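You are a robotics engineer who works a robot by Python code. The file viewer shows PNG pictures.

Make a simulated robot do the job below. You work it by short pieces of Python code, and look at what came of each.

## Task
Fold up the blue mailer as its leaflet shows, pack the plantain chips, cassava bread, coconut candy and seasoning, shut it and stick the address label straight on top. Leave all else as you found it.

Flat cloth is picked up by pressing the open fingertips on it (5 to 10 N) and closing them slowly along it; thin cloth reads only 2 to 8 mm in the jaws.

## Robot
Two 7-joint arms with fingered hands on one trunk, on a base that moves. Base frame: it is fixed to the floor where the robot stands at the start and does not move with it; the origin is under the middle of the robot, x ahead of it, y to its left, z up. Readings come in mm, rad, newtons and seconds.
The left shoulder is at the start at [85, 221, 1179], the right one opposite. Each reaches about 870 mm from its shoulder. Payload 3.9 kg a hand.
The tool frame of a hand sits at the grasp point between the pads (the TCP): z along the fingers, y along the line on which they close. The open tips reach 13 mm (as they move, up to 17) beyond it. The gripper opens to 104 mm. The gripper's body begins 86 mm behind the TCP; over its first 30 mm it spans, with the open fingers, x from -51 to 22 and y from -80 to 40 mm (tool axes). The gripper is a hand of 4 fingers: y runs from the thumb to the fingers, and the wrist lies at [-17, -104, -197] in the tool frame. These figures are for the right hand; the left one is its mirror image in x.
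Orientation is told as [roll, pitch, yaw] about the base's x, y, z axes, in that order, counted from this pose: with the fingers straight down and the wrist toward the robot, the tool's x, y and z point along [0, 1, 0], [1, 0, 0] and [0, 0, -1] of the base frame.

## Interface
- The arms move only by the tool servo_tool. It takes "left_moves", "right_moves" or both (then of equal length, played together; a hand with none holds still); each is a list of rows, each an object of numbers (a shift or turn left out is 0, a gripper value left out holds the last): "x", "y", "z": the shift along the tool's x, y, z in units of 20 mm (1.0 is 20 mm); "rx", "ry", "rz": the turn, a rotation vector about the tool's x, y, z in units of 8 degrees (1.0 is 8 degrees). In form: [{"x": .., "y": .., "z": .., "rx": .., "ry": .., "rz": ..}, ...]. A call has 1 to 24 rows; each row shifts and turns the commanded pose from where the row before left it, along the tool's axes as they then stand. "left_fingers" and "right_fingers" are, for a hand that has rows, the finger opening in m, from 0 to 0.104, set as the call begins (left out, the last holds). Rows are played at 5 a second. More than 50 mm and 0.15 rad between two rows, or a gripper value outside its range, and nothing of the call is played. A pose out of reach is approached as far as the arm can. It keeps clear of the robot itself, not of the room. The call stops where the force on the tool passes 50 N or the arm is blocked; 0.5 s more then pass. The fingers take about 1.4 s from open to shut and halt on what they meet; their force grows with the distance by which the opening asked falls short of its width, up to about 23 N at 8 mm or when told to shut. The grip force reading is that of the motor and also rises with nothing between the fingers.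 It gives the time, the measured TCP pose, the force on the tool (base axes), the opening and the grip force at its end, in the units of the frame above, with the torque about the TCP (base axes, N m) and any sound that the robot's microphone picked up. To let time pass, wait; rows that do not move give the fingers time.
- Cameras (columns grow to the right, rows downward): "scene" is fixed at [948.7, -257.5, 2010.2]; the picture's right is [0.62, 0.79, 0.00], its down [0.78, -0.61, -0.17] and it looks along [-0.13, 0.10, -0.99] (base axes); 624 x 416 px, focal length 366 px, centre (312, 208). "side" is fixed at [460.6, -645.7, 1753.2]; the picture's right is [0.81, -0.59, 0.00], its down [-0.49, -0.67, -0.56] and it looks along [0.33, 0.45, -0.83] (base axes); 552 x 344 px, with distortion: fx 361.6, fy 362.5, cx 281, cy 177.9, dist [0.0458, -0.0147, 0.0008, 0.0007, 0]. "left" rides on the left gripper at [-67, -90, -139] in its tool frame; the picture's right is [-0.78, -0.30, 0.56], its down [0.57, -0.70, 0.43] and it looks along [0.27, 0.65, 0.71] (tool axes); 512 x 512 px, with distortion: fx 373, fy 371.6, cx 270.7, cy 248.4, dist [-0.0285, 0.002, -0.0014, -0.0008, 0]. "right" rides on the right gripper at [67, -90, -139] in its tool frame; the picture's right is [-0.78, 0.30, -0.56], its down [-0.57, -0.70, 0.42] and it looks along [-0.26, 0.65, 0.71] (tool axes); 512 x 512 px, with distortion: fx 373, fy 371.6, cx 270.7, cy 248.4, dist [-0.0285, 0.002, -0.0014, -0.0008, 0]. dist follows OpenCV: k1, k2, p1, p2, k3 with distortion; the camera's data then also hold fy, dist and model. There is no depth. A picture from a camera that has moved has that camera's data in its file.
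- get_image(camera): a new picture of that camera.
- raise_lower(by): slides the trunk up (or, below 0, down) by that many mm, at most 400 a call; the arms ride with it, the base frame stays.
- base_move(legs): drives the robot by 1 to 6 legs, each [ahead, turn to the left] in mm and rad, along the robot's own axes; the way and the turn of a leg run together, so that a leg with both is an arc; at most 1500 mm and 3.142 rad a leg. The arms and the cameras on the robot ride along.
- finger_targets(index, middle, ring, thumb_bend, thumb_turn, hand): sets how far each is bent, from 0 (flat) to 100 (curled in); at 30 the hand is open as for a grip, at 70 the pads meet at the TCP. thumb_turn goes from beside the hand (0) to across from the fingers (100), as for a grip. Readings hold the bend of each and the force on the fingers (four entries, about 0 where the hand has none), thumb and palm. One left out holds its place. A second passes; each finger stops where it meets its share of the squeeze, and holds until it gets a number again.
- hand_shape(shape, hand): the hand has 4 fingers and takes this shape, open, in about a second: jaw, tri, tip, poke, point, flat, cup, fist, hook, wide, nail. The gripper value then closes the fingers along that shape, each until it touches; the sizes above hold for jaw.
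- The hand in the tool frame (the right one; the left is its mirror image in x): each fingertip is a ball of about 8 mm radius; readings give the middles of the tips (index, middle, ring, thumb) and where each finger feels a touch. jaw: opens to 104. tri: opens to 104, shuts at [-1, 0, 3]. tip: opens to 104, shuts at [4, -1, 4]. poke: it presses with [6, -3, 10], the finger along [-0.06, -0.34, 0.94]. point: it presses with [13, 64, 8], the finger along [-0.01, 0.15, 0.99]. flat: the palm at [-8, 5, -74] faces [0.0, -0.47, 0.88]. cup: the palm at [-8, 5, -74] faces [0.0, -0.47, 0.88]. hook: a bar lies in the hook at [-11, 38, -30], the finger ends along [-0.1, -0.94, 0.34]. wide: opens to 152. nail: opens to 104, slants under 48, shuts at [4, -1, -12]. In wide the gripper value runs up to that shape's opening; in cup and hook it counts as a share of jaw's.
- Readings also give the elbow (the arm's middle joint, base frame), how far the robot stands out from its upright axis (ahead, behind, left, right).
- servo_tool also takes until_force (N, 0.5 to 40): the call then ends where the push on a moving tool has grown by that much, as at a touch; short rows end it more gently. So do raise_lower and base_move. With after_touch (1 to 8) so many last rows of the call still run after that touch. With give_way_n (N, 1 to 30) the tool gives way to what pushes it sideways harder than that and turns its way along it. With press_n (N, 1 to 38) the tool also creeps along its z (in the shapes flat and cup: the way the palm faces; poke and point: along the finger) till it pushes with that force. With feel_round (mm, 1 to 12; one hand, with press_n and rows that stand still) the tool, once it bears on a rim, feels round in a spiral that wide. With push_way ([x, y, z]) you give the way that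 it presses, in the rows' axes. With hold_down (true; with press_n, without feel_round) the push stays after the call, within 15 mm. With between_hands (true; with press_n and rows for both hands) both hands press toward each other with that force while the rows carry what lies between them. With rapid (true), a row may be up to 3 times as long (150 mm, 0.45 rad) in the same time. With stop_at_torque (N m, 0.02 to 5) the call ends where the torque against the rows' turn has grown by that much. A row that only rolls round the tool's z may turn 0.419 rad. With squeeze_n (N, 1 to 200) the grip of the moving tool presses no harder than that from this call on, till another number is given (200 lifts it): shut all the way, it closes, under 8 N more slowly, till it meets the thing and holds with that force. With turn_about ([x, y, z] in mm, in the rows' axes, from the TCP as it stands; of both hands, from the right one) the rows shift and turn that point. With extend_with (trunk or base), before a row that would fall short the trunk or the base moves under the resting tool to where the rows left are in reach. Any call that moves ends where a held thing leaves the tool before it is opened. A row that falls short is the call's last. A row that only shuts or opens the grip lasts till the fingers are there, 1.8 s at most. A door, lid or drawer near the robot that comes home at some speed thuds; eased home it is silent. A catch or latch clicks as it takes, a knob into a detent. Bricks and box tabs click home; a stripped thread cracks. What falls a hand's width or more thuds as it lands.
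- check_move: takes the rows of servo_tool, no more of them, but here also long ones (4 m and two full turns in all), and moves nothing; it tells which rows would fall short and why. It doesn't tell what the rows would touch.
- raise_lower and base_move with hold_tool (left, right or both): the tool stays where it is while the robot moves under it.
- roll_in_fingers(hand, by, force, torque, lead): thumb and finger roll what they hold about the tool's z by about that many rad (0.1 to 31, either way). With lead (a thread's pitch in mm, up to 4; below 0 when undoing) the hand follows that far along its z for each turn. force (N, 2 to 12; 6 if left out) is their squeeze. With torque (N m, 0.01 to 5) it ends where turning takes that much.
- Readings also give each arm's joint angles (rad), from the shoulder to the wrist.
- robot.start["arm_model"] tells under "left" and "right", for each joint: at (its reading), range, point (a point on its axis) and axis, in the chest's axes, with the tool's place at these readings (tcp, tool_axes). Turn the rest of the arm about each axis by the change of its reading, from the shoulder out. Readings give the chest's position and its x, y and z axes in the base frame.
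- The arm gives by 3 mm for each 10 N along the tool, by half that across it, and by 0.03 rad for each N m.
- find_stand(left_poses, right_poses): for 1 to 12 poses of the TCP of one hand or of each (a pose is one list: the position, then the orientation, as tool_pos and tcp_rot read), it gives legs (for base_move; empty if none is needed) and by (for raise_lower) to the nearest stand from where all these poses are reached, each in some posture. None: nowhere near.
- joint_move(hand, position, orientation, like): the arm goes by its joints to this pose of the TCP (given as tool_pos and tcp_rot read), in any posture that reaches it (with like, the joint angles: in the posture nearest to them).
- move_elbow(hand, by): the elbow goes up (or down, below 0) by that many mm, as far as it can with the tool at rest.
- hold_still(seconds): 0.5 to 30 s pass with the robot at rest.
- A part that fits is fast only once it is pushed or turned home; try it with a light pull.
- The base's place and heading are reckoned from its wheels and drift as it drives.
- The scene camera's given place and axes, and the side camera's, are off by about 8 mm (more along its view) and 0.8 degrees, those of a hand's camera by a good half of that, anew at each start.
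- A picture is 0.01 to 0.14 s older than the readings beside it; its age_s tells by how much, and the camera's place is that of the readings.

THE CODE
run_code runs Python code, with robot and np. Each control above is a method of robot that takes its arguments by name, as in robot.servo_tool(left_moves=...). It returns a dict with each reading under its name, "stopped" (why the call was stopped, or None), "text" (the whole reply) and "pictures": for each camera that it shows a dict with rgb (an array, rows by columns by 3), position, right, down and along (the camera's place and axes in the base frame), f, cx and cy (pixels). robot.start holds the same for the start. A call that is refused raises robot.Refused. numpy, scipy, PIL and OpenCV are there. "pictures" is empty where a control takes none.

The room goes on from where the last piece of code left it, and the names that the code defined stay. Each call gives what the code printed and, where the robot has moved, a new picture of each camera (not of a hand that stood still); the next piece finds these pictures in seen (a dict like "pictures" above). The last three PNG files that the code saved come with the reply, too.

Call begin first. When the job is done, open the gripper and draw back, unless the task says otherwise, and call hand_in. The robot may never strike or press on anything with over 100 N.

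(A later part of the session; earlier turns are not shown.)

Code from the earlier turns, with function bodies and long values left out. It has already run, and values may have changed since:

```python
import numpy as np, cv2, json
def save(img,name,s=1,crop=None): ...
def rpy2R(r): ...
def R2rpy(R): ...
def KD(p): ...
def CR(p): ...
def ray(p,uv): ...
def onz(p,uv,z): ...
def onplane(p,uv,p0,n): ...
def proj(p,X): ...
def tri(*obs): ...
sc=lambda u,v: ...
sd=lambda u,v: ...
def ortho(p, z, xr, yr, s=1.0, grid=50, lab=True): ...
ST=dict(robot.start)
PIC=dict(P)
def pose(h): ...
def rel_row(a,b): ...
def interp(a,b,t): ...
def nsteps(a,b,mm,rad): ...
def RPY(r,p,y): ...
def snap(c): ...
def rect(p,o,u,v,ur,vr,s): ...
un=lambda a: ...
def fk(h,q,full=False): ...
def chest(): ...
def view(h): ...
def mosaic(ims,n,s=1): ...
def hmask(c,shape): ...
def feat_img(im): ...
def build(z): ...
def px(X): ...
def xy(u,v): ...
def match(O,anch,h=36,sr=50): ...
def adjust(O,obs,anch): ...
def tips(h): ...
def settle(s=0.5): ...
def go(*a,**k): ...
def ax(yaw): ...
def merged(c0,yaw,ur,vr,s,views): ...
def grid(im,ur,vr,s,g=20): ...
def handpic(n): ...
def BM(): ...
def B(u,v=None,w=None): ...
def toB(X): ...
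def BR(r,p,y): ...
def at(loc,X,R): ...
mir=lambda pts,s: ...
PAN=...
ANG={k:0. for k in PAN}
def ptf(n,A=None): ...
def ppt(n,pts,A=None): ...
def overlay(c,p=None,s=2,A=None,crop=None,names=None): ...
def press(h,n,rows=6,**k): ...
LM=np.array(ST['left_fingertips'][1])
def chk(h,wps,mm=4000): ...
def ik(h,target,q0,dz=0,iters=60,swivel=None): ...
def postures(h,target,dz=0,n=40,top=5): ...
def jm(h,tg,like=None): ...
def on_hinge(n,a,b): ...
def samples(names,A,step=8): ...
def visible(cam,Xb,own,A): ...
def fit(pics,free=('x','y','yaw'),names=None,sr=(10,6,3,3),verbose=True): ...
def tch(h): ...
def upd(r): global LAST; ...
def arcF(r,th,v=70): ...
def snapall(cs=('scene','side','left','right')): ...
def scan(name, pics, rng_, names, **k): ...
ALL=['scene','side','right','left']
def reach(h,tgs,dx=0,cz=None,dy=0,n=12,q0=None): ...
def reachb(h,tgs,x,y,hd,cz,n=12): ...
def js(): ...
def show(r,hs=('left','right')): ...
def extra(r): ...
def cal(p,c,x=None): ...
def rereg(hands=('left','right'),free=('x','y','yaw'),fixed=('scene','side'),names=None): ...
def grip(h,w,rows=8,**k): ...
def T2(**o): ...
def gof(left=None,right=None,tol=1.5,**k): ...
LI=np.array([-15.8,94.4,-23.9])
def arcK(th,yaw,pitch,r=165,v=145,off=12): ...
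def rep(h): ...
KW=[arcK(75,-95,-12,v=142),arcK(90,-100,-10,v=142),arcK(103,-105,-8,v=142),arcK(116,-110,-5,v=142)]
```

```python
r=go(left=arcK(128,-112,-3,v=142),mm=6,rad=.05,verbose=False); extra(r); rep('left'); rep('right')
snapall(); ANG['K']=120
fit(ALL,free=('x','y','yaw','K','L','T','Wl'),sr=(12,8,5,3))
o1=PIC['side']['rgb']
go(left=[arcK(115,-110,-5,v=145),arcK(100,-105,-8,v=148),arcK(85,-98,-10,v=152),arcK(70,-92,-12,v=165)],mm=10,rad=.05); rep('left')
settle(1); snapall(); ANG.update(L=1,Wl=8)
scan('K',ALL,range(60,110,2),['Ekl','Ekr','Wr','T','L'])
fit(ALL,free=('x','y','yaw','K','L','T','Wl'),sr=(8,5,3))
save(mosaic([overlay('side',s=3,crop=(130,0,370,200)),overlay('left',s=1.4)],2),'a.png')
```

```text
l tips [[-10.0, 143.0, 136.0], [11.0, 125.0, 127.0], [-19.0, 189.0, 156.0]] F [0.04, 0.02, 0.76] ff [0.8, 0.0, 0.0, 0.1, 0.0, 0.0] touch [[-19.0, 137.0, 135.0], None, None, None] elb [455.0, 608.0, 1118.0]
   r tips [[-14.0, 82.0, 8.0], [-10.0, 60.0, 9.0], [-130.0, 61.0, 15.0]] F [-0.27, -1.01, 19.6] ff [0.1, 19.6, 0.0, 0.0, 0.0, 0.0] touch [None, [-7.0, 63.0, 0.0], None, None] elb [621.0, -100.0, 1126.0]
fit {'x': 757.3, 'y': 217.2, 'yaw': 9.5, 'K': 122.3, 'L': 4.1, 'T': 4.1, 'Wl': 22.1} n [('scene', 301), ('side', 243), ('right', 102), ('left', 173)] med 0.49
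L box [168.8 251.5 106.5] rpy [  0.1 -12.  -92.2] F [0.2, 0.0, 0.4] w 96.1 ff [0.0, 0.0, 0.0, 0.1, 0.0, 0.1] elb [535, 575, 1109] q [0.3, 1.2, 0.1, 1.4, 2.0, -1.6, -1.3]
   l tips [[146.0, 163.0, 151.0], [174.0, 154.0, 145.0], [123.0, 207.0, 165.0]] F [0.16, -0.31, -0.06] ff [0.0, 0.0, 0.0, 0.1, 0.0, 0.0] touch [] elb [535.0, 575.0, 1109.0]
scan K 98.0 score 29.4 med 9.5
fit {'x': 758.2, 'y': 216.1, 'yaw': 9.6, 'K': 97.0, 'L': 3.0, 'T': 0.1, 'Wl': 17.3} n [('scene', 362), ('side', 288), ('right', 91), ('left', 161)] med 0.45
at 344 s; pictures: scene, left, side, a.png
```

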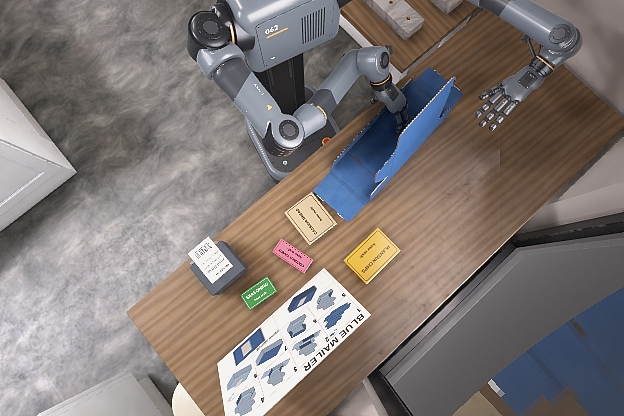

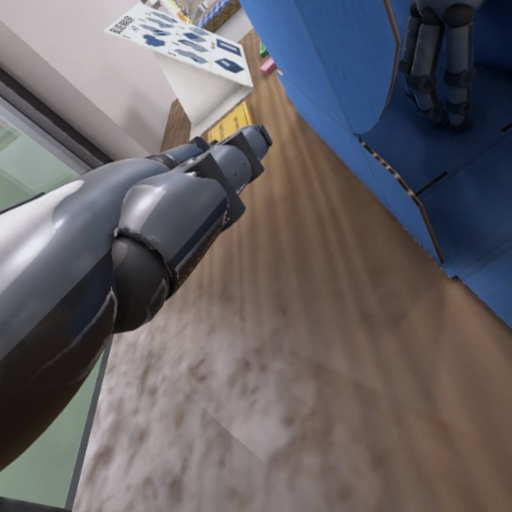

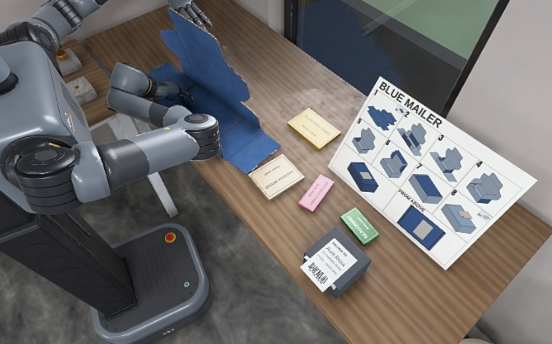

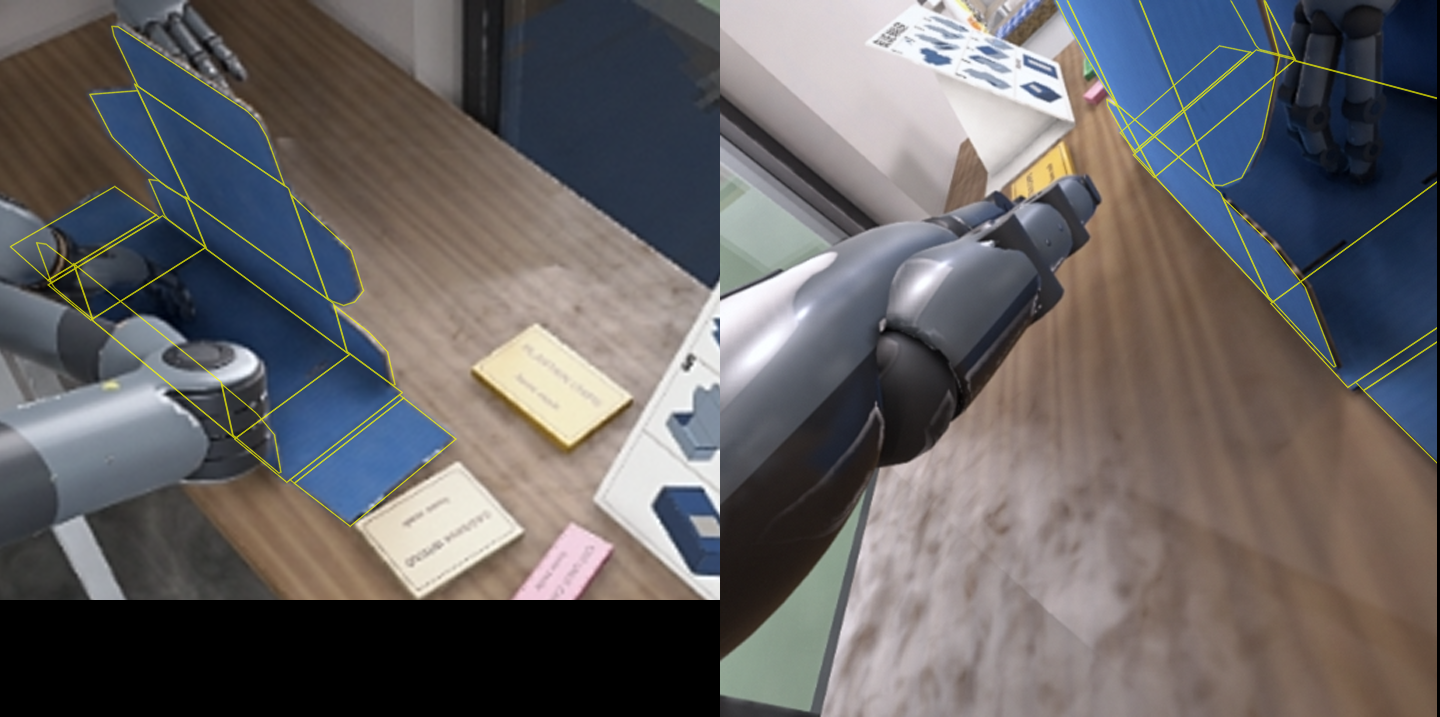

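```python
Rp_=BR(0,-12,-72)
go(left=[at(LM,B(150,235,175),BR(0,-12,-88)),at(LM,B(10,235,175),Rp_),at(LM,B(10,172,175),Rp_)],mm=15)
def fitK(sc=True):
    snapall()
    if sc: scan('K',ALL,range(60,110,2),['Ekl','Ekr','Wr','T','L'])
    scan('Wl',ALL,range(-20,30,2),['Wl'])
    fit(ALL,free=('x','y','yaw','K','L','T','Wl','Wr'),sr=(6,4,3))
go(left=at(LM,B(100,172,175),Rp_),mm=8); rep('left'); fitK()
go(left=at(LM,B(20,172,175),Rp_),mm=8); rep('left'); fitK()
```

```text
L box [-30.3 265.2 136.1] rpy [  0.1 -11.9 -72.3] F [0.1, 0.9, -0.7] w 96.1 ff [0.0, 0.0, 0.0, 0.1, 0.1, 0.0] elb [292, 580, 1092] q [-0.8, 0.9, 0.9, 2.3, 2.0, -1.4, -0.9]
  off left [0.6 2.1 1.8] 0.4
L box [ 60.4 264.7 135.2] rpy [  0.1 -12.1 -71.7] F [0.0, 1.4, -0.4] w 96.1 ff [0.0, 0.0, 1.2, 0.0, 0.0, 0.0] elb [377, 606, 1106] q [-0.5, 1.1, 0.7, 2.0, 2.0, -1.3, -0.9]
   l tips [[73.0, 175.0, 177.0], [102.0, 175.0, 168.0], [36.0, 208.0, 190.0]] F [0.15, 1.77, 0.67] ff [0.0, 0.0, 0.3, 0.1, 0.0, 0.1] touch [] elb [377.0, 606.0, 1106.0]
scan K 66.0 score 23.9 med 11.2
scan Wl 18.0 score 6.5 med 2.8
fit {'x': 756.0, 'y': 217.8, 'yaw': 9.8, 'K': 70.0, 'L': -3.8, 'T': -0.3, 'Wl': 14.7, 'Wr': 0.9} n [('scene', 330), ('side', 268), ('right', 91), ('left', 239)] med 0.49
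L box [-22.5 263.3 137.5] rpy [ -0.1 -12.2 -72.4] F [0.4, -0.6, -1.3] w 96.1 ff [0.0, 0.1, 0.0, 0.1, 0.0, 0.1] elb [299, 584, 1093] q [-0.8, 0.9, 0.9, 2.3, 2.0, -1.4, -0.9]
  off left [-1.5 -0.3  3.2] 0.3
   l tips [[-12.0, 174.0, 181.0], [17.0, 174.0, 173.0], [-49.0, 208.0, 195.0]] F [-0.4, -0.06, -0.16] ff [0.1, 0.0, 0.0, 0.0, 0.0, 0.1] touch [] elb [299.0, 584.0, 1093.0]
scan K 76.0 score 27.8 med 11.3
scan Wl 14.0 score 5.5 med 3.2
fit {'x': 756.2, 'y': 218.4, 'yaw': 9.8, 'K': 75.8, 'L': -4.9, 'T': 0.2, 'Wl': 16.4, 'Wr': 0.6} n [('scene', 343), ('side', 267), ('right', 87), ('left', 287)] med 0.5
at 369 s; pictures: scene, left, side
```

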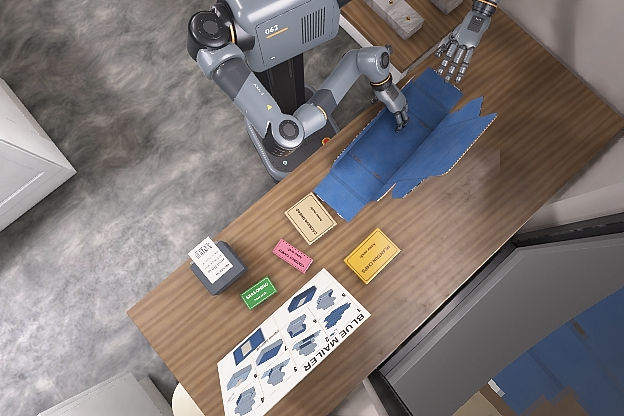

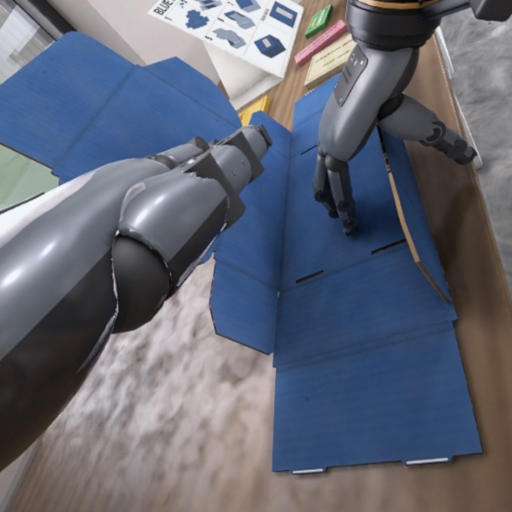

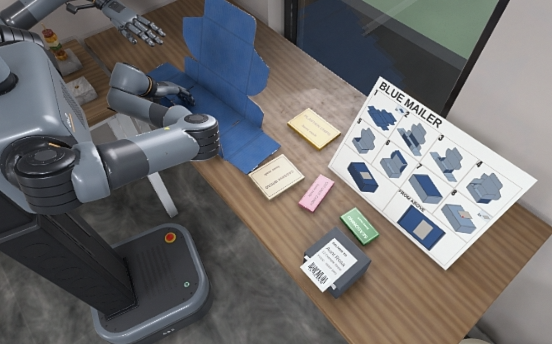

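```python
go(right=(pose('right')[0]+[0,0,115],None),mm=15)
go(right=(B(-25,-70,150),BR(0,0,60)),left=at(LM,B(20,230,170),BR(0,0,-72)))
r=upd(robot.base_move(legs=[[0,0.35],[-30,0]],hold_tool='both')); show(r); extra(r); print(ST['robot x, y, heading'],ST['chest position'])
r=upd(robot.raise_lower(by=1240-ST['chest position'][2],hold_tool='both')); show(r); extra(r)
r=upd(robot.finger_targets(index=0,middle=100,ring=100,thumb_bend=33,thumb_turn=0,hand='left')); settle(1); print(ST['left_fingertips'])
snapall(); rereg(free=('x','y','yaw','K','F'))
save(mosaic([overlay('left',s=1.4),overlay('right',s=1.4)],2),'a.png')
```

```text
R box [-64.8  61.3 118.2] rpy [-4.9  4.8  4.7] F [0.2, 0.6, -0.1] w 94.1 ff [0.1, 0.0, 0.0, 0.0, 0.0, 0.0] elb [627, -102, 1162] q [1.4, 0.2, -1.4, 2.0, 0.8, -1.7, 1.6]
  off right [  4.8  -3.  -10. ] 2.9
L box [-22.3 327.5 153.3] rpy [ -0.1  -0.2 -72. ] F [0.5, -0.5, 0.1] w 96.1 ff [0.0, 0.0, 0.0, 0.0, 0.1, 0.0] elb [304, 597, 1123] q [-0.8, 1.0, 1.0, 2.2, 2.0, -1.5, -0.9]
R box [-26.3 -65.9 152. ] rpy [ 0.2 -0.2 60.1] F [0.4, 0.2, 0.4] w 94.1 ff [0.1, 0.0, 0.1, 0.0, 0.0, 0.0] elb [576, -278, 1181] q [1.3, 0.8, -1.2, 2.1, 1.4, -1.0, 0.2]
  off left [0.9 0.4 2.4] 0.2
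  off right [-2.   3.9  2. ] 0.3
L box [-27.9 331.4 152.9] rpy [ -0.1   0.3 -71.3] F [-0.1, -0.2, -0.3] w 96.1 ff [0.0, 0.0, 0.1, 0.1, 0.0, 0.1] elb [285, 639, 1215] q [0.2, 1.6, -0.1, 2.0, 2.1, -1.2, -0.9]
R box [-26.4 -61.1 152.1] rpy [ 0.1 -0.1 60.9] F [0.3, -0.8, -0.2] w 94.1 ff [0.1, 0.0, 0.0, 0.1, 0.1, 0.0] elb [603, -283, 1211] q [1.1, 1.3, -1.1, 2.3, 1.4, -0.9, 0.3]
[264.5, 118.4, 0.183] [265.0, 117.8, 1198.1]
L box [-26.5 332.8 151.9] rpy [ -0.1   0.2 -71.3] F [-0.1, 0.6, -1.2] w 96.1 ff [0.1, 0.0, 0.1, 0.1, 0.0, 0.0] elb [285, 644, 1239] q [0.1, 1.6, -0.1, 2.0, 2.1, -1.2, -0.9]
R box [-25.3 -59.6 150.1] rpy [ 0.1 -0.1 60.8] F [-0.2, -0.8, 0.1] w 94.1 ff [0.0, 0.0, 0.0, 0.1, 0.0, 0.0] elb [601, -280, 1230] q [1.0, 1.2, -1.1, 2.3, 1.2, -0.9, 0.3]
[[-16.9, 95.0, -24.1], [11.5, 5.1, 6.2], [30.2, 4.2, -4.5], [-107.6, -25.8, -77.9]]
fit {'x': 753.9, 'y': 223.8, 'yaw': 10.5, 'K': 75.5, 'F': 91.6} n [('left', 205), ('right', 266)] med 0.51
fit {'x': 755.1, 'y': 218.6, 'yaw': 9.7} n [('scene', 338), ('side', 261)] med 0.44
at 389 s; pictures: scene, right, left, side, a.png
```

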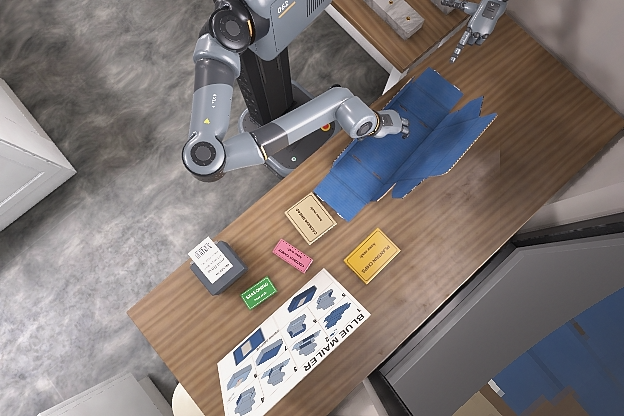

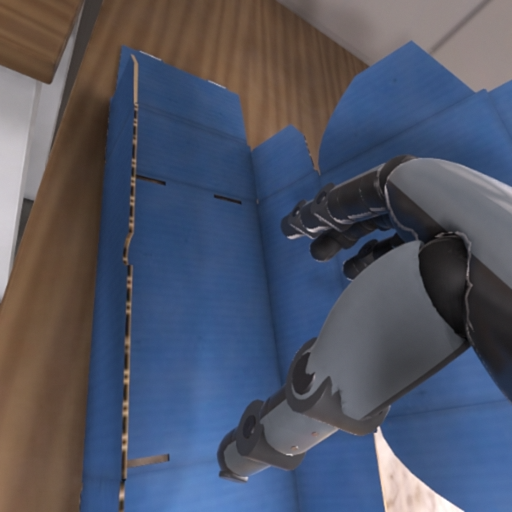

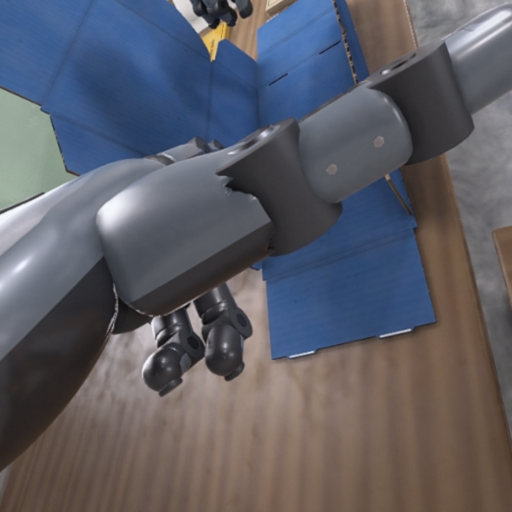

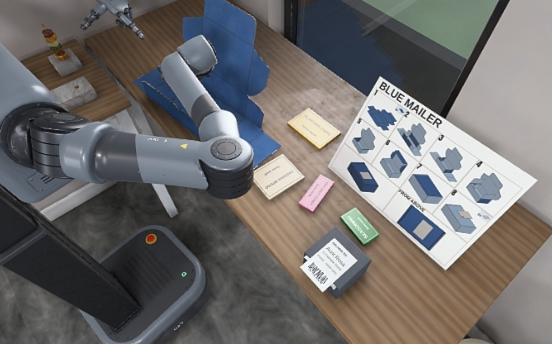

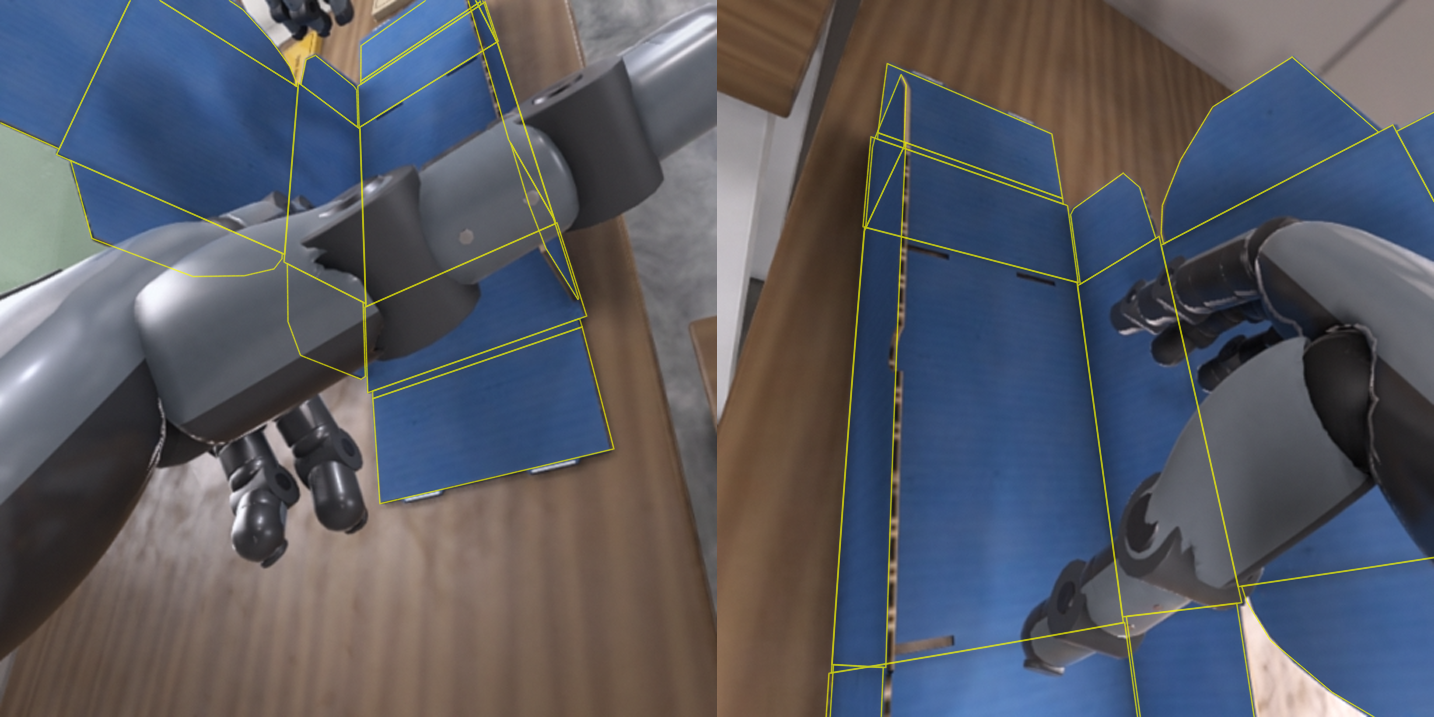

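```python
settle(1); print(ST['left_bend'],ST['left_fingertips'],ST['left_shape'])
upd(robot.hand_shape(shape='point',hand='left')); settle(1.5); print(ST['left_bend'],ST['left_fingertips'])
upd(robot.finger_targets(index=0,hand='left')); settle(1); print(ST['left_bend'],ST['left_fingertips'])
```

```text
[0.0, 100.0, 100.0, 36.0, 0.0] [[-16.9, 95.0, -24.1], [10.4, -7.1, -55.9], [29.6, -9.5, -61.2], [-107.7, -26.7, -78.6]] fingers
[30.0, 100.0, 100.0, 100.0, 88.0] [[-13.0, 62.0, 0.1], [10.4, -7.1, -55.9], [29.6, -9.5, -61.2], [-18.5, 29.7, -25.7]]
[8.0, 100.0, 100.0, 100.0, 88.0] [[-15.0, 85.8, -12.9], [10.4, -7.1, -55.9], [29.6, -9.5, -61.2], [-18.5, 29.7, -25.7]]
at 398 s; pictures: scene, left, side
```

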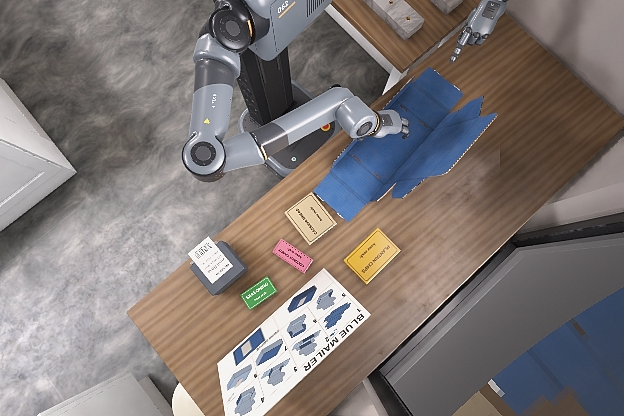

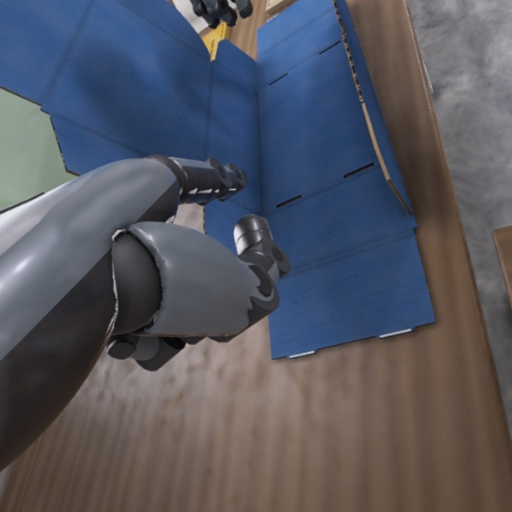

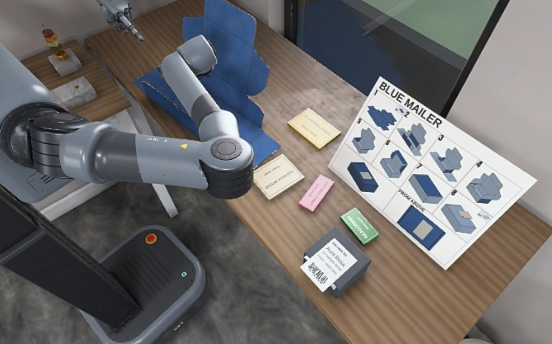

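```python
def two_link(a,b,l1,l2,hint):
    a=np.array(a,float);b=np.array(b,float);d=np.linalg.norm(b-a);e=(b-a)/d
    if d>=l1+l2: return a+e*d*l1/(l1+l2)
    x=(l1*l1-l2*l2+d*d)/(2*d); n=np.array(hint,float); n=n-e*(n@e); n/=np.linalg.norm(n)
    return a+e*x+n*np.sqrt(max(0,l1*l1-x*x))
def hand_spheres(h,T=None):
    T=np.array(ST[h+'_fingertips'] if T is None else T,float).copy(); m=np.array([1 if h=='right' else -1,1,1]); T*=m
    S=[]
    def seg(n,a,b,r0,r1):
        k=max(2,int(np.linalg.norm(np.array(b)-a)/6)+1)
        for t in np.linspace(0,1,k): S.append((n,np.array(a)*(1-t)+np.array(b)*t,r0*(1-t)+r1*t))
    for n,b,t in zip(('idx','mid','ring'),([11,33,-83],[-11,35,-84],[-33,30,-86]),T[:3]):
        e=t-b; j=two_link(b,t,49,42 if n!='mid' else 46,[0,e[2],-e[1]]); seg(n+'1',b,j,11,11); seg(n+'2',j,t-(t-j)*.3,11,10); S.append((n+'T',t,9))
    b=np.array([4,-25,-95.]); e=T[3]-b; j=two_link(b,T[3],50,54,[0,-e[2],e[1]]); seg('th1',b,j,18,14); seg('th2',j,T[3]-(T[3]-j)*.25,13,11); S.append(('thT',T[3],9))
    for x in(-36,-22,-8,8): seg('palm',[x,25,-87],[x*.7-5,-55,-120],14,19)
    seg('wrist',[-17,-72,-143],[-17,-104,-197],36,52); seg('cam',[67,-92,-143],[67,-100,-155],18,18); seg('cam',[67,-100,-155],[10,-90,-170],8,8)
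    return np.array([s[0] for s in S]),np.array([s[1] for s in S])*m,np.array([s[2] for s in S])
def poly_dist(Y,poly):
    poly=np.array(poly,float); d2=np.full(len(Y),1e9); sg=[]
    for a,b in zip(poly,np.roll(poly,-1,0)):
        e=b-a; t=np.clip((Y[:,:2]-a)@e/(e@e),0,1); d2=np.minimum(d2,((Y[:,:2]-a-t[:,None]*e)**2).sum(1)); sg.append(e[0]*(Y[:,1]-a[1])-e[1]*(Y[:,0]-a[0]))
    sg=np.array(sg); ins=(sg>=0).all(0)|(sg<=0).all(0)
    return np.sqrt(np.where(ins,0,d2)+Y[:,2]**2)
def clear(h,tg,A=None,T=None,lim=8,tag=''):
    A={**ANG,**(A or {})}; N,C,Rr=hand_spheres(h,T); X=toB(tg[0]+C@tg[1].T); out=[]
    for n in PAN:
        R,t=ptf(n,A); Y=(X-t)@R+[0,0,1.5]; d=poly_dist(Y,PAN[n][3])-Rr-1.5
        for part in sorted(set(N[d<lim])): out.append((round(float(d[N==part].min())),n,str(part)))
    d=X[:,2]-Rr+3
    if d.min()<lim: out.append((round(float(d.min())),'table',str(N[d.argmin()])))
    print(tag,' '.join('%s:%s=%d'%(n,p,d) for d,n,p in sorted(out)[:9]))
def hh(tl,tr,Tl=None,Tr=None):
    Nl,Cl,Rl=hand_spheres('left',Tl);Nr,Cr,Rr=hand_spheres('right',Tr)
    D=np.linalg.norm((tl[0]+Cl@tl[1].T)[:,None]-(tr[0]+Cr@tr[1].T)[None],axis=2)-Rl[:,None]-Rr[None]
    i,j=np.unravel_index(D.argmin(),D.shape); return round(float(D.min())),str(Nl[i]),str(Nr[j])
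settle(); LI=np.array(ST['left_fingertips'][0]); print(LI)
def ear_pt(n,e,r=55,hgt=50,off=11.5,A=None):
    s=1 if n[2]=='l' else -1; su=1 if n[1]=='k' else -1
    return ppt(n,[(su*(82.5+hgt),s*(123+r),-off-1.5)],{**ANG,**(A or {}),n:e})[0]
HOLD=(B(-22,-35,12),BR(0,0,85)); TH=[[10.4,38.1,3.7],[-11.2,38.4,4],[-33.5,38.4,0],[.3,-38.2,2.5]]
clear('right',HOLD,T=TH,A={'K':90},lim=20,tag='hold')
EK=[(0,-90,0,76),(20,-90,0,82),(45,-85,0,88),(70,-75,5,90),(95,-60,15,90),(115,-45,22,90),(132,-40,25,90)]
for e,yaw,pt,K in EK:
    tg=at(LI,B(ear_pt('Ekl',e,A={'K':K})),BR(0,pt,yaw)); clear('left',tg,{'Ekl':e,'K':K},lim=12,tag=f'{e} {ear_pt("Ekl",e,A={"K":K})} {hh(tg,HOLD,Tr=TH)}')
```

```text
[-16.5  95.8 -24.2]
hold floor:idxT=-1 floor:midT=-1 floor:thT=0 table:midT=2 floor:ringT=3 floor:idx2=10 floor:mid2=11 floor:th2=12 floor:ring2=14
0 [107.2 178.   45.4] (171, 'idxT', 'ring1') Ekl:idx2=-3 Ekl:idxT=1 Ekl:idx1=8
20 [ 82.9 179.1  50.4] (162, 'idxT', 'ring1') Ekl:idx2=1 Ekl:idxT=1
45 [ 54.6 171.1  51. ] (144, 'idxT', 'mid1') Ekl:idxT=1 Ekl:idx2=4
70 [ 35.3 154.   50. ] (122, 'idxT', 'mid1') Ekl:idxT=1 Ekl:idx2=4
95 [ 26.6 131.2  50. ] (97, 'idxT', 'mid1') Ekl:idxT=1 Ekl:idx2=3
115 [ 27.2 111.5  50. ] (79, 'idxT', 'mid1') Ekl:idx2=1 Ekl:idxT=1 Ekl:idx1=10
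132 [32.9 95.9 50. ] (67, 'idxT', 'mid1') Ekl:idx2=0 Ekl:idxT=1 Ekl:idx1=8
at 401 s; pictures: scene, left, side
```

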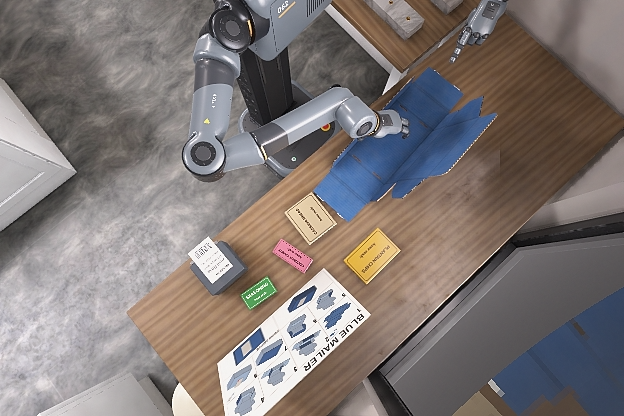

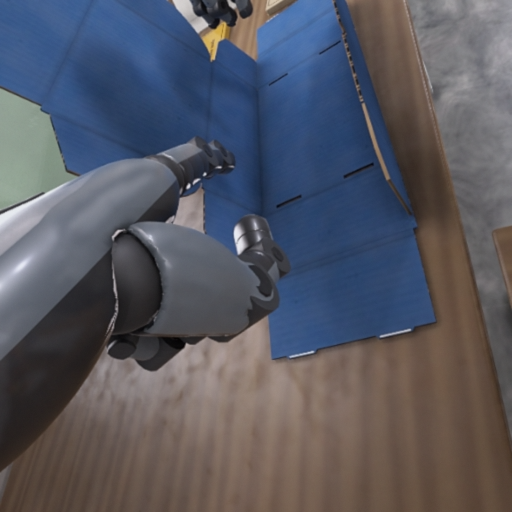

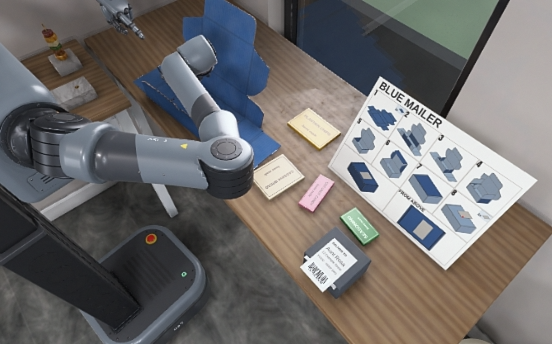

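```python
HOLD=(B(-28,-35,15),BR(0,0,85))
go(right=(B(-28,-35,120),BR(0,0,85)),rf=60); gof(right=HOLD,mm=15)
r=press('right',14); assert r['right_wrist_force'][2]>8
def earpose(h,n,e,yaw,pt,A=None,r=58,hgt=40,off=11.5,d=(0,0,0)):
    return at(LI*([1,1,1] if h=='left' else [-1,1,1]),B(ear_pt(n,e,r=r,hgt=hgt,off=off,A=A)+np.array(d)),BR(0,pt,yaw))
w0=earpose('left','Ekl',0,-92,-3,d=(14,55,40)); w1=earpose('left','Ekl',0,-92,-3,d=(14,50,0)); w2=earpose('left','Ekl',0,-92,-3,d=(12,0,0))
for w in(w0,w1,w2): clear('left',w,lim=12)
chk('left',[w0,w1,w2])
gof(left=[w0,w1]); go(left=w2,mm=10,until_force=3)
for e,yaw,pt,K in [(20,-90,-3,85),(45,-85,0,91)]:
    go(left=earpose('left','Ekl',e,yaw,pt,{'K':K}),mm=6,verbose=False); rep('left')
snapall(); scan('K',ALL,range(70,112,2),['Wr','T','L']); scan('Ekl',ALL,range(0,70,3),['Ekl']); fit(ALL,free=('x','y','yaw','K','L','Ekl'),sr=(6,4,3))
```

```text
R box [-27.1 -36.6 120.4] rpy [ 0.2 -0.1 85.3] F [1.0, 0.2, 0.1] w 59.8 ff [0.0, 0.0, 0.1, 0.0, 0.1, 0.1] elb [628, -246, 1212] q [1.1, 1.1, -1.1, 2.1, 1.6, -0.9, -0.3]
R box [-28.3 -34.9  14.7] rpy [ 0.2 -0.1 85.1] F [0.2, -0.2, 1.0] w 59.8 ff [0.0, 0.0, 0.0, 0.0, 0.1, 0.1] elb [625, -233, 1166] q [0.9, 1.0, -1.3, 2.0, 1.4, -0.8, -0.3]
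R box [-28.2 -31.3  11.2] rpy [-0.3 -0.1 85. ] F [-1.2, -1.1, 14.0] w 62.4 ff [1.6, 3.7, 0.0, 0.0, 9.0, 0.0] elb [625, -230, 1160] q [0.9, 0.9, -1.3, 2.0, 1.4, -0.8, -0.3]
 
 
 Ekl:idx2=7 Ekl:idx1=10
left hand would fall short: row 2 (row 2: the arm is stretched; short by 19.0 mm and 0.0 rad; another posture of the arm reaches the last pose; with extend_with the robot looks for a place from which the rows are in reach)
left fingertips at the last pose, as now bent (base frame): [[838.0, 424.0, 899.0], [849.0, 530.0, 926.0], [868.0, 536.0, 931.0], [826.0, 488.0, 898.0]]
L box [138.5 324.3   9.8] rpy [ -0.1  -3.  -91.8] F [0.7, -0.6, -0.6] w 50.2 ff [0.0, 0.0, 0.0, 0.1, 0.1, 0.1] elb [545, 501, 1166] q [1.1, 0.6, -0.6, 0.4, 1.7, -1.6, -1.8]
  + left hand out of reach, approached as far as the arm can : row 1 (row 1: the arm is stretched; short by 5.0 mm and 0.0 rad)
L box [136.  276.2   3.9] rpy [ -0.1  -3.1 -91.8] F [0.3, 0.4, 0.4] w 50.2 ff [0.1, 0.0, 0.0, 0.1, 0.0, 0.0] elb [511, 520, 1121] q [0.9, 0.7, -0.5, 0.8, 1.6, -1.5, -1.6]
  off left [-1.1  1.2 -2.4] 0.2
   l tips [[78.0, 184.0, 40.0], [105.0, 287.0, 67.0], [76.0, 249.0, 39.0]] F [0.28, 0.44, -0.09] ff [0.8, 0.0, 0.0, 0.0, 0.0, 0.0] touch [[71.0, 184.0, 41.0], None, None, None] elb [449.0, 562.0, 1103.0]
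   l tips [[51.0, 171.0, 43.0], [70.0, 278.0, 70.0], [44.0, 239.0, 40.0]] F [0.71, 0.64, -0.19] ff [1.0, 0.0, 0.0, 0.1, 0.0, 0.0] touch [[47.0, 163.0, 41.0], None, None, None] elb [404.0, 578.0, 1094.0]
scan K 96.0 score 12.0 med 1.6
scan Ekl 39.0 score 8.7 med 4.3
fit {'x': 754.1, 'y': 224.0, 'yaw': 10.6, 'K': 94.2, 'L': -3.1, 'Ekl': 40.6} n [('scene', 331), ('side', 320), ('right', 150), ('left', 124)] med 0.5
at 424 s; pictures: scene, right, left, side
```

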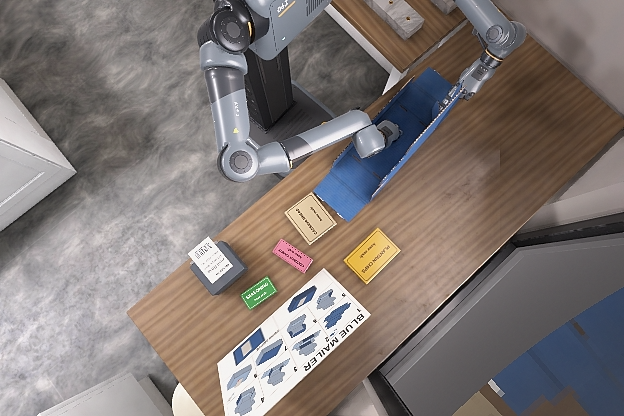

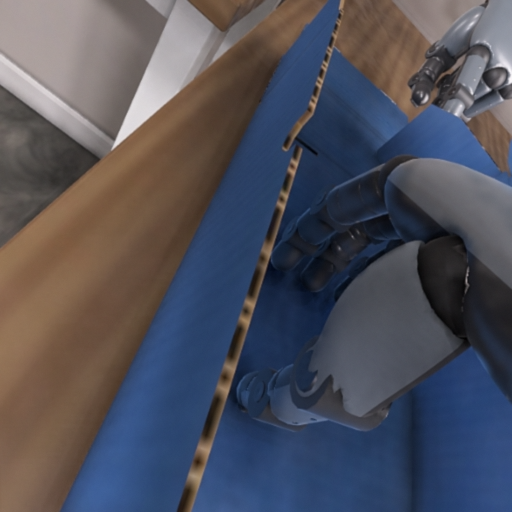

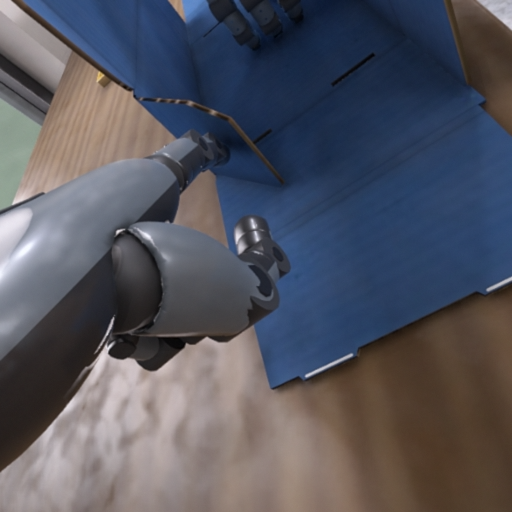

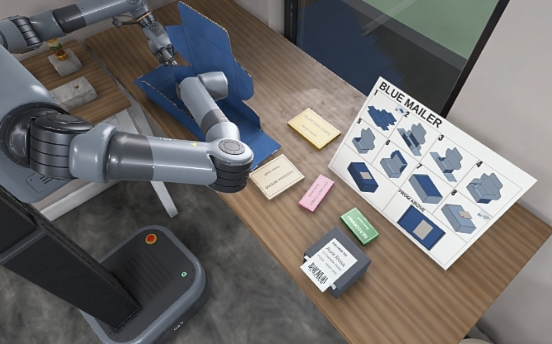

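```python
EK=[(58,-80,3,92),(72,-75,6,92),(85,-68,10,91),(98,-60,15,90),(110,-52,19,90),(122,-45,22,89),(134,-42,24,89)]
W=[earpose('left','Ekl',e,yaw,pt,{'K':K}) for e,yaw,pt,K in EK]
chk('left',W); go(left=W,mm=6,rad=.08); rep('left')
snapall(); scan('K',ALL,range(70,112,2),['Wr','T','L']); scan('Ekl',ALL,range(100,150,3),['Ekl']); fit(ALL,free=('x','y','yaw','K','L','Ekl'),sr=(6,4,3))
go(left=[W[4],W[2],earpose('left','Ekl',65,-75,8,{'K':90},d=(0,10,10))],mm=10); settle(1)
snapall(); scan('K',ALL,range(70,112,2),['Wr','T','L']); scan('Ekl',ALL,range(60,130,3),['Ekl']); fit(ALL,free=('x','y','yaw','K','L','Ekl'),sr=(6,4,3))
```

```text
every row is in reach
left fingertips at the last pose, as now bent (base frame): [[771.0, 318.0, 908.0], [713.0, 386.0, 976.0], [722.0, 402.0, 982.0], [716.0, 350.0, 933.0]]
L box [-31.2 170.5  55.9] rpy [  0.6  23.9 -42. ] F [-0.5, 0.5, -0.3] w 53.4 ff [0.8, 0.0, 0.0, 0.0, 0.0, 0.1] elb [389, 584, 1088] q [0.4, 0.9, -0.6, 2.1, 1.0, -1.5, 0.2]
  off left [-2.5  0.6 -1.8] 0.6
   l tips [[31.0, 91.0, 41.0], [-13.0, 167.0, 110.0], [-16.0, 132.0, 67.0]] F [-1.14, 0.49, 0.47] ff [0.8, 0.0, 0.0, 0.1, 0.0, 0.1] touch [[34.0, 82.0, 39.0], None, None, None] elb [389.0, 584.0, 1088.0]
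scan K 82.0 score 12.2 med 4.1
scan Ekl 133.0 score 7.1 med 5.1
fit {'x': 754.6, 'y': 222.7, 'yaw': 10.5, 'K': 82.0, 'L': -2.8, 'Ekl': 130.2} n [('scene', 375), ('side', 273), ('right', 138), ('left', 149)] med 0.5
L box [ 27.  265.7  39.8] rpy [ -0.1   7.7 -74.9] F [0.1, -0.5, -0.5] w 50.5 ff [0.1, 0.0, 0.0, 0.0, 0.0, 0.2] elb [366, 603, 1109] q [0.4, 1.0, -0.4, 1.8, 1.5, -1.3, -0.8]
  off left [ 1.5 -2.5  0.4] 0.3
scan K 82.0 score 12.0 med 4.0
scan Ekl 87.0 score 8.6 med 5.6
fit {'x': 754.0, 'y': 224.3, 'yaw': 10.6, 'K': 79.6, 'L': -0.5, 'Ekl': 88.6} n [('scene', 370), ('side', 300), ('right', 151), ('left', 110)] med 0.5
at 436 s; pictures: scene, left, side
```

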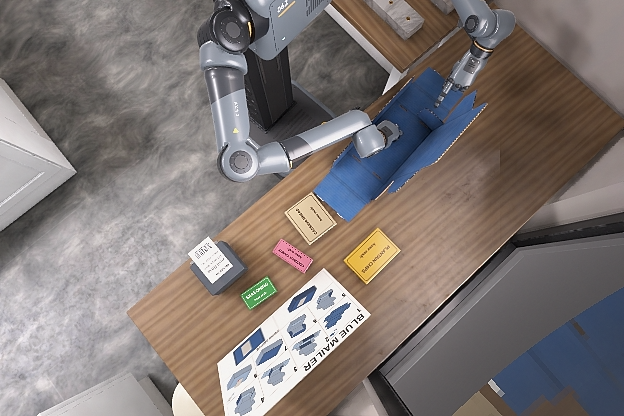

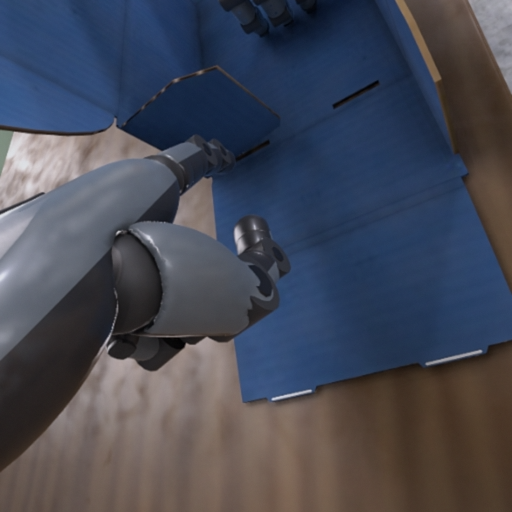

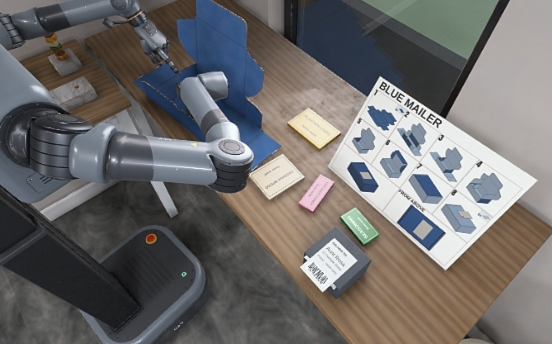

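```python
W2=[earpose('left','Ekl',e,yaw,pt,{'K':K}) for e,yaw,pt,K in [(85,-68,10,82),(110,-52,19,82),(125,-45,22,82),(140,-40,24,82)]]
clear('left',W2[-1],{'Ekl':138,'K':82},lim=10)
go(left=W2,mm=8,rad=.08); rep('left')
go(left=[W2[1],W2[0],earpose('left','Ekl',65,-75,8,{'K':82},d=(0,10,10))],mm=10); settle(.5)
snapall(); scan('Ekl',ALL,range(70,130,2),['Ekl']); fit(ALL,free=('x','y','yaw','K','L','Ekl','F'),sr=(6,4,3))
EF=[(0,-75,3),(20,-78,3),(45,-85,3),(70,-95,5),(90,-105,10),(110,-115,15),(125,-122,18),(140,-125,20)]
W=[earpose('left','Efl',e,yaw,pt) for e,yaw,pt in EF]
for (e,_,_),w in zip(EF,W): clear('left',w,{'Efl':e},lim=10,tag=f'{e} {hh(w,pose("right"))}')
w0=earpose('left','Efl',0,-75,3,d=(-12,10,90)); w1=earpose('left','Efl',0,-75,3,d=(-12,0,0))
chk('left',[earpose('left','Ekl',65,-75,3,d=(0,30,90)),w0,w1]+W)
```

```text
Ekl:idxT=0 Ekl:idx2=1 Ekl:idx1=6
L box [-22.9 162.6  64.4] rpy [  0.2  24.1 -40. ] F [-1.3, 1.4, 0.0] w 52.1 ff [0.9, 0.0, 0.0, 0.0, 0.0, 0.0] elb [400, 582, 1085] q [0.5, 0.9, -0.6, 2.1, 1.0, -1.6, 0.3]
   l tips [[42.0, 86.0, 49.0], [-4.0, 160.0, 118.0], [-6.0, 124.0, 76.0]] F [-0.41, 0.53, -0.01] ff [0.9, 0.0, 0.0, 0.0, 0.1, 0.0] touch [[45.0, 76.0, 47.0], None, None, None] elb [400.0, 582.0, 1085.0]
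L box [ 31.4 270.   43.9] rpy [  0.1   7.8 -75. ] F [-0.9, -0.4, -0.8] w 50.2 ff [0.1, 0.0, 0.1, 0.1, 0.0, 0.0] elb [366, 604, 1115] q [0.4, 1.1, -0.4, 1.8, 1.5, -1.3, -0.8]
scan Ekl 98.0 score 8.1 med 6.1
fit {'x': 754.0, 'y': 223.5, 'yaw': 10.6, 'K': 77.5, 'L': -0.4, 'Ekl': 97.4, 'F': 91.9} n [('scene', 364), ('side', 308), ('right', 152), ('left', 106)] med 0.5
0 (154, 'idxT', 'idx1') Efl:idx2=0 Efl:idxT=0 Efl:idx1=5
20 (149, 'idxT', 'idx1') Efl:idxT=0 Efl:idx2=1 Efl:idx1=9
45 (135, 'idxT', 'mid1') Efl:idxT=0 Efl:idx2=3
70 (114, 'idxT', 'mid1') Efl:idxT=1 Efl:idx2=4
90 (94, 'idxT', 'mid1') Efl:idxT=1 Efl:idx2=3
110 (73, 'idx2', 'mid1') Efl:idxT=1 Efl:idx2=2 Efl:idx1=7
125 (58, 'idx2', 'mid1') Ekl:ring1=-6 Ekl:ring2=-2 Wl:wrist=0 Efl:idx2=2 Efl:idxT=2 Ekl:mid1=2 Ekl:mid2=5 Efl:idx1=6
140 (45, 'idx2', 'mid1') Ekl:mid1=-11 Ekl:mid2=-11 Ekl:ring2=-10 Ekl:ring1=-6 Efl:idx2=2 Efl:idxT=2 Efl:idx1=4
every row is in reach
left fingertips at the last pose, as now bent (base frame): [[705.0, 302.0, 904.0], [765.0, 368.0, 968.0], [783.0, 361.0, 974.0], [729.0, 358.0, 927.0]]
at 445 s; pictures: scene, left, side
```

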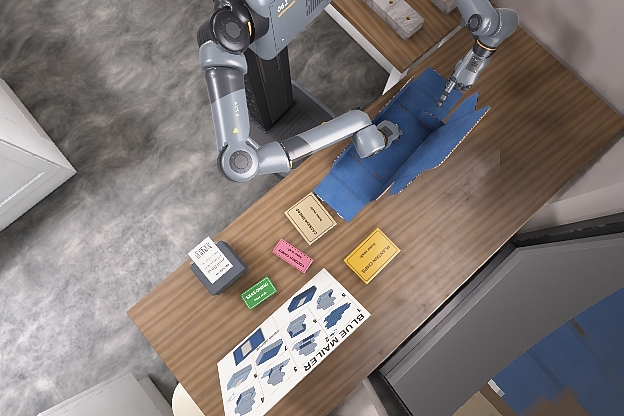

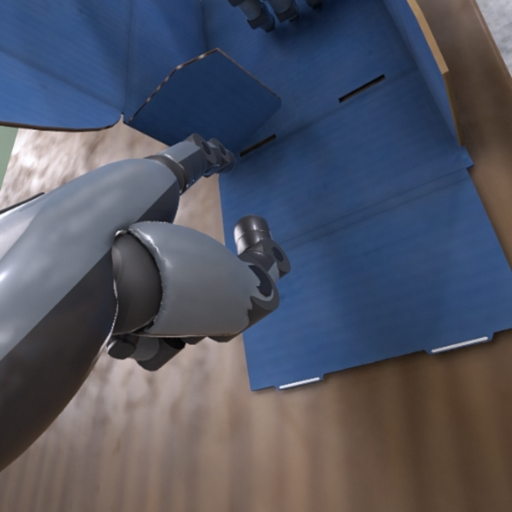

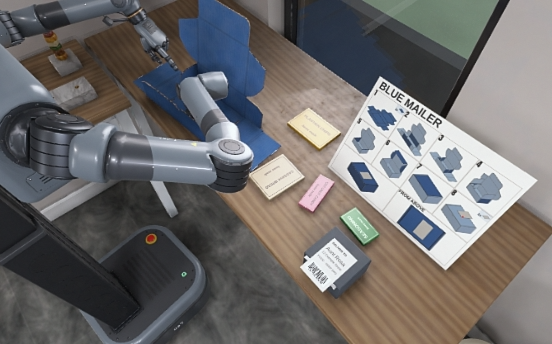

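```python
for yaw,pt,hg in[(-90,35,48),(-100,32,48),(-75,42,48),(-90,42,45)]:
    for e in(120,139):
        w=earpose('left','Efl',e,yaw,pt,hgt=hg,A={'F':86}); clear('left',w,{'Efl':e,'F':86},lim=10,tag=f'{yaw} {pt} {e} {hh(w,pose("right"))}')
```

```text
-90 35 120 (62, 'idx2', 'mid1') Efl:idx2=-2 Efl:idxT=2 Efl:idx1=7
-90 35 139 (47, 'idx2', 'mid1') Efl:idx2=1 Efl:idxT=3 Efl:idx1=8
-100 32 120 (62, 'idx2', 'mid1') Efl:idx2=-1 Efl:idxT=2 Efl:idx1=7
-100 32 139 (48, 'idx2', 'mid1') Efl:idx2=1 Efl:idxT=2 Efl:idx1=8
-75 42 120 (60, 'idx2', 'mid1') Efl:idx2=-2 Efl:idxT=2 Efl:idx1=7
-75 42 139 (46, 'idx2', 'mid1') Efl:idx2=1 Efl:idxT=3 Efl:idx1=9
-90 42 120 (58, 'idx2', 'mid1') Efl:idx2=-5 Efl:idxT=2 Efl:idx1=3
-90 42 139 (44, 'idx2', 'mid1') Efl:idx2=-2 Efl:idxT=2 Efl:idx1=5
at 445 s; pictures: none, as the robot has not moved
```

```python
EF=[(0,-75,3,40,92),(20,-78,3,40,94),(40,-83,3,42,94),(58,-88,6,44,93),(75,-90,10,46,92),(90,-92,16,47,91),(105,-93,24,48,89),(122,-93,31,48,87),(138,-92,35,48,86)]
W=[earpose('left','Efl',e,yaw,pt,{'F':F},hgt=hg) for e,yaw,pt,hg,F in EF]
go(left=[earpose('left','Ekl',65,-75,3,d=(-10,30,90)),w0],mm=20); gof(left=w1,mm=15,until_force=3)
go(left=W[:5],mm=6,rad=.08); rep('left')
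go(left=W[5:],mm=6,rad=.08); rep('left')
snapall(); scan('Efl',ALL,range(110,156,3),['Efl']); fit(ALL,free=('x','y','yaw','F','Efl'),sr=(6,4,3))
go(left=[W[6],W[4],earpose('left','Efl',65,-80,8,d=(0,15,15))],mm=10); settle(.5)
snapall(); scan('Efl',ALL,range(70,130,2),['Efl']); fit(ALL,free=('x','y','yaw','K','L','Ekl','F','Efl'),sr=(6,4,3))
save(mosaic([overlay('left',s=1.4),overlay('right',s=1.4)],2),'a.png')
```

```text
L box [-115.8  287.6  113.8] rpy [ -0.2   3.4 -74.9] F [-0.8, -0.2, -0.2] w 50.2 ff [0.1, 0.0, 0.0, 0.0, 0.0, 0.0] elb [214, 621, 1160] q [-0.3, 1.3, 0.3, 2.3, 1.7, -1.3, -0.8]
  off left [-0.2 -1.3  2.5] 0.5
L box [-116.   278.6   20.6] rpy [  0.1   2.9 -75.3] F [0.2, 0.1, -0.1] w 50.2 ff [0.1, 0.1, 0.0, 0.1, 0.0, 0.0] elb [216, 612, 1132] q [-0.3, 1.2, -0.0, 2.2, 1.5, -1.1, -0.9]
L box [-13.4 251.4  36.3] rpy [  0.1   9.3 -89.9] F [0.0, 0.8, 0.4] w 50.9 ff [1.1, 0.1, 0.1, 0.0, 0.0, 0.0] elb [354, 603, 1104] q [0.3, 1.0, -0.4, 1.9, 1.5, -1.4, -1.0]
  off left [-2.   1.9 -0.6] 0.7
   l tips [[-31.0, 153.0, 45.0], [-3.0, 249.0, 93.0], [-32.0, 218.0, 57.0]] F [-0.88, 1.09, -0.07] ff [1.0, 0.1, 0.0, 0.0, 0.0, 0.0] touch [[-26.0, 144.0, 45.0], None, None, None] elb [352.0, 603.0, 1106.0]
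L box [-16.4 177.2  87.3] rpy [  0.   35.4 -92.1] F [0.8, 1.3, 1.0] w 50.2 ff [1.2, 0.0, 0.0, 0.1, 0.0, 0.0] elb [446, 573, 1118] q [0.7, 0.9, -0.8, 2.1, 1.2, -1.7, -0.5]
  off left [ 1.9 -2.8  0.9] 0.4
   l tips [[-36.0, 87.0, 51.0], [-7.0, 150.0, 137.0], [-36.0, 139.0, 91.0]] F [0.26, 1.07, -0.11] ff [1.1, 0.0, 0.0, 0.0, 0.0, 0.0] touch [[-42.0, 80.0, 46.0], None, None, None] elb [446.0, 573.0, 1118.0]
scan Efl 137.0 score 9.0 med 6.2
fit {'x': 756.2, 'y': 222.6, 'yaw': 9.6, 'F': 88.4, 'Efl': 135.6} n [('scene', 365), ('side', 295), ('right', 135), ('left', 124)] med 0.5
L box [-36.7 276.3  43.5] rpy [  0.1   7.8 -79.9] F [-1.3, -1.4, -0.6] w 50.2 ff [0.1, 0.1, 0.0, 0.0, 0.1, 0.0] elb [315, 617, 1121] q [0.2, 1.1, -0.3, 2.0, 1.5, -1.3, -0.9]
  off left [ 0.3  2.5 -2.2] 0.2
scan Efl 98.0 score 9.6 med 7.3
fit {'x': 756.1, 'y': 223.0, 'yaw': 9.6, 'K': 78.1, 'L': -1.1, 'Ekl': 97.3, 'F': 86.7, 'Efl': 95.1} n [('scene', 401), ('side', 309), ('right', 152), ('left', 174)] med 0.49
at 469 s; pictures: scene, left, side, a.png
```

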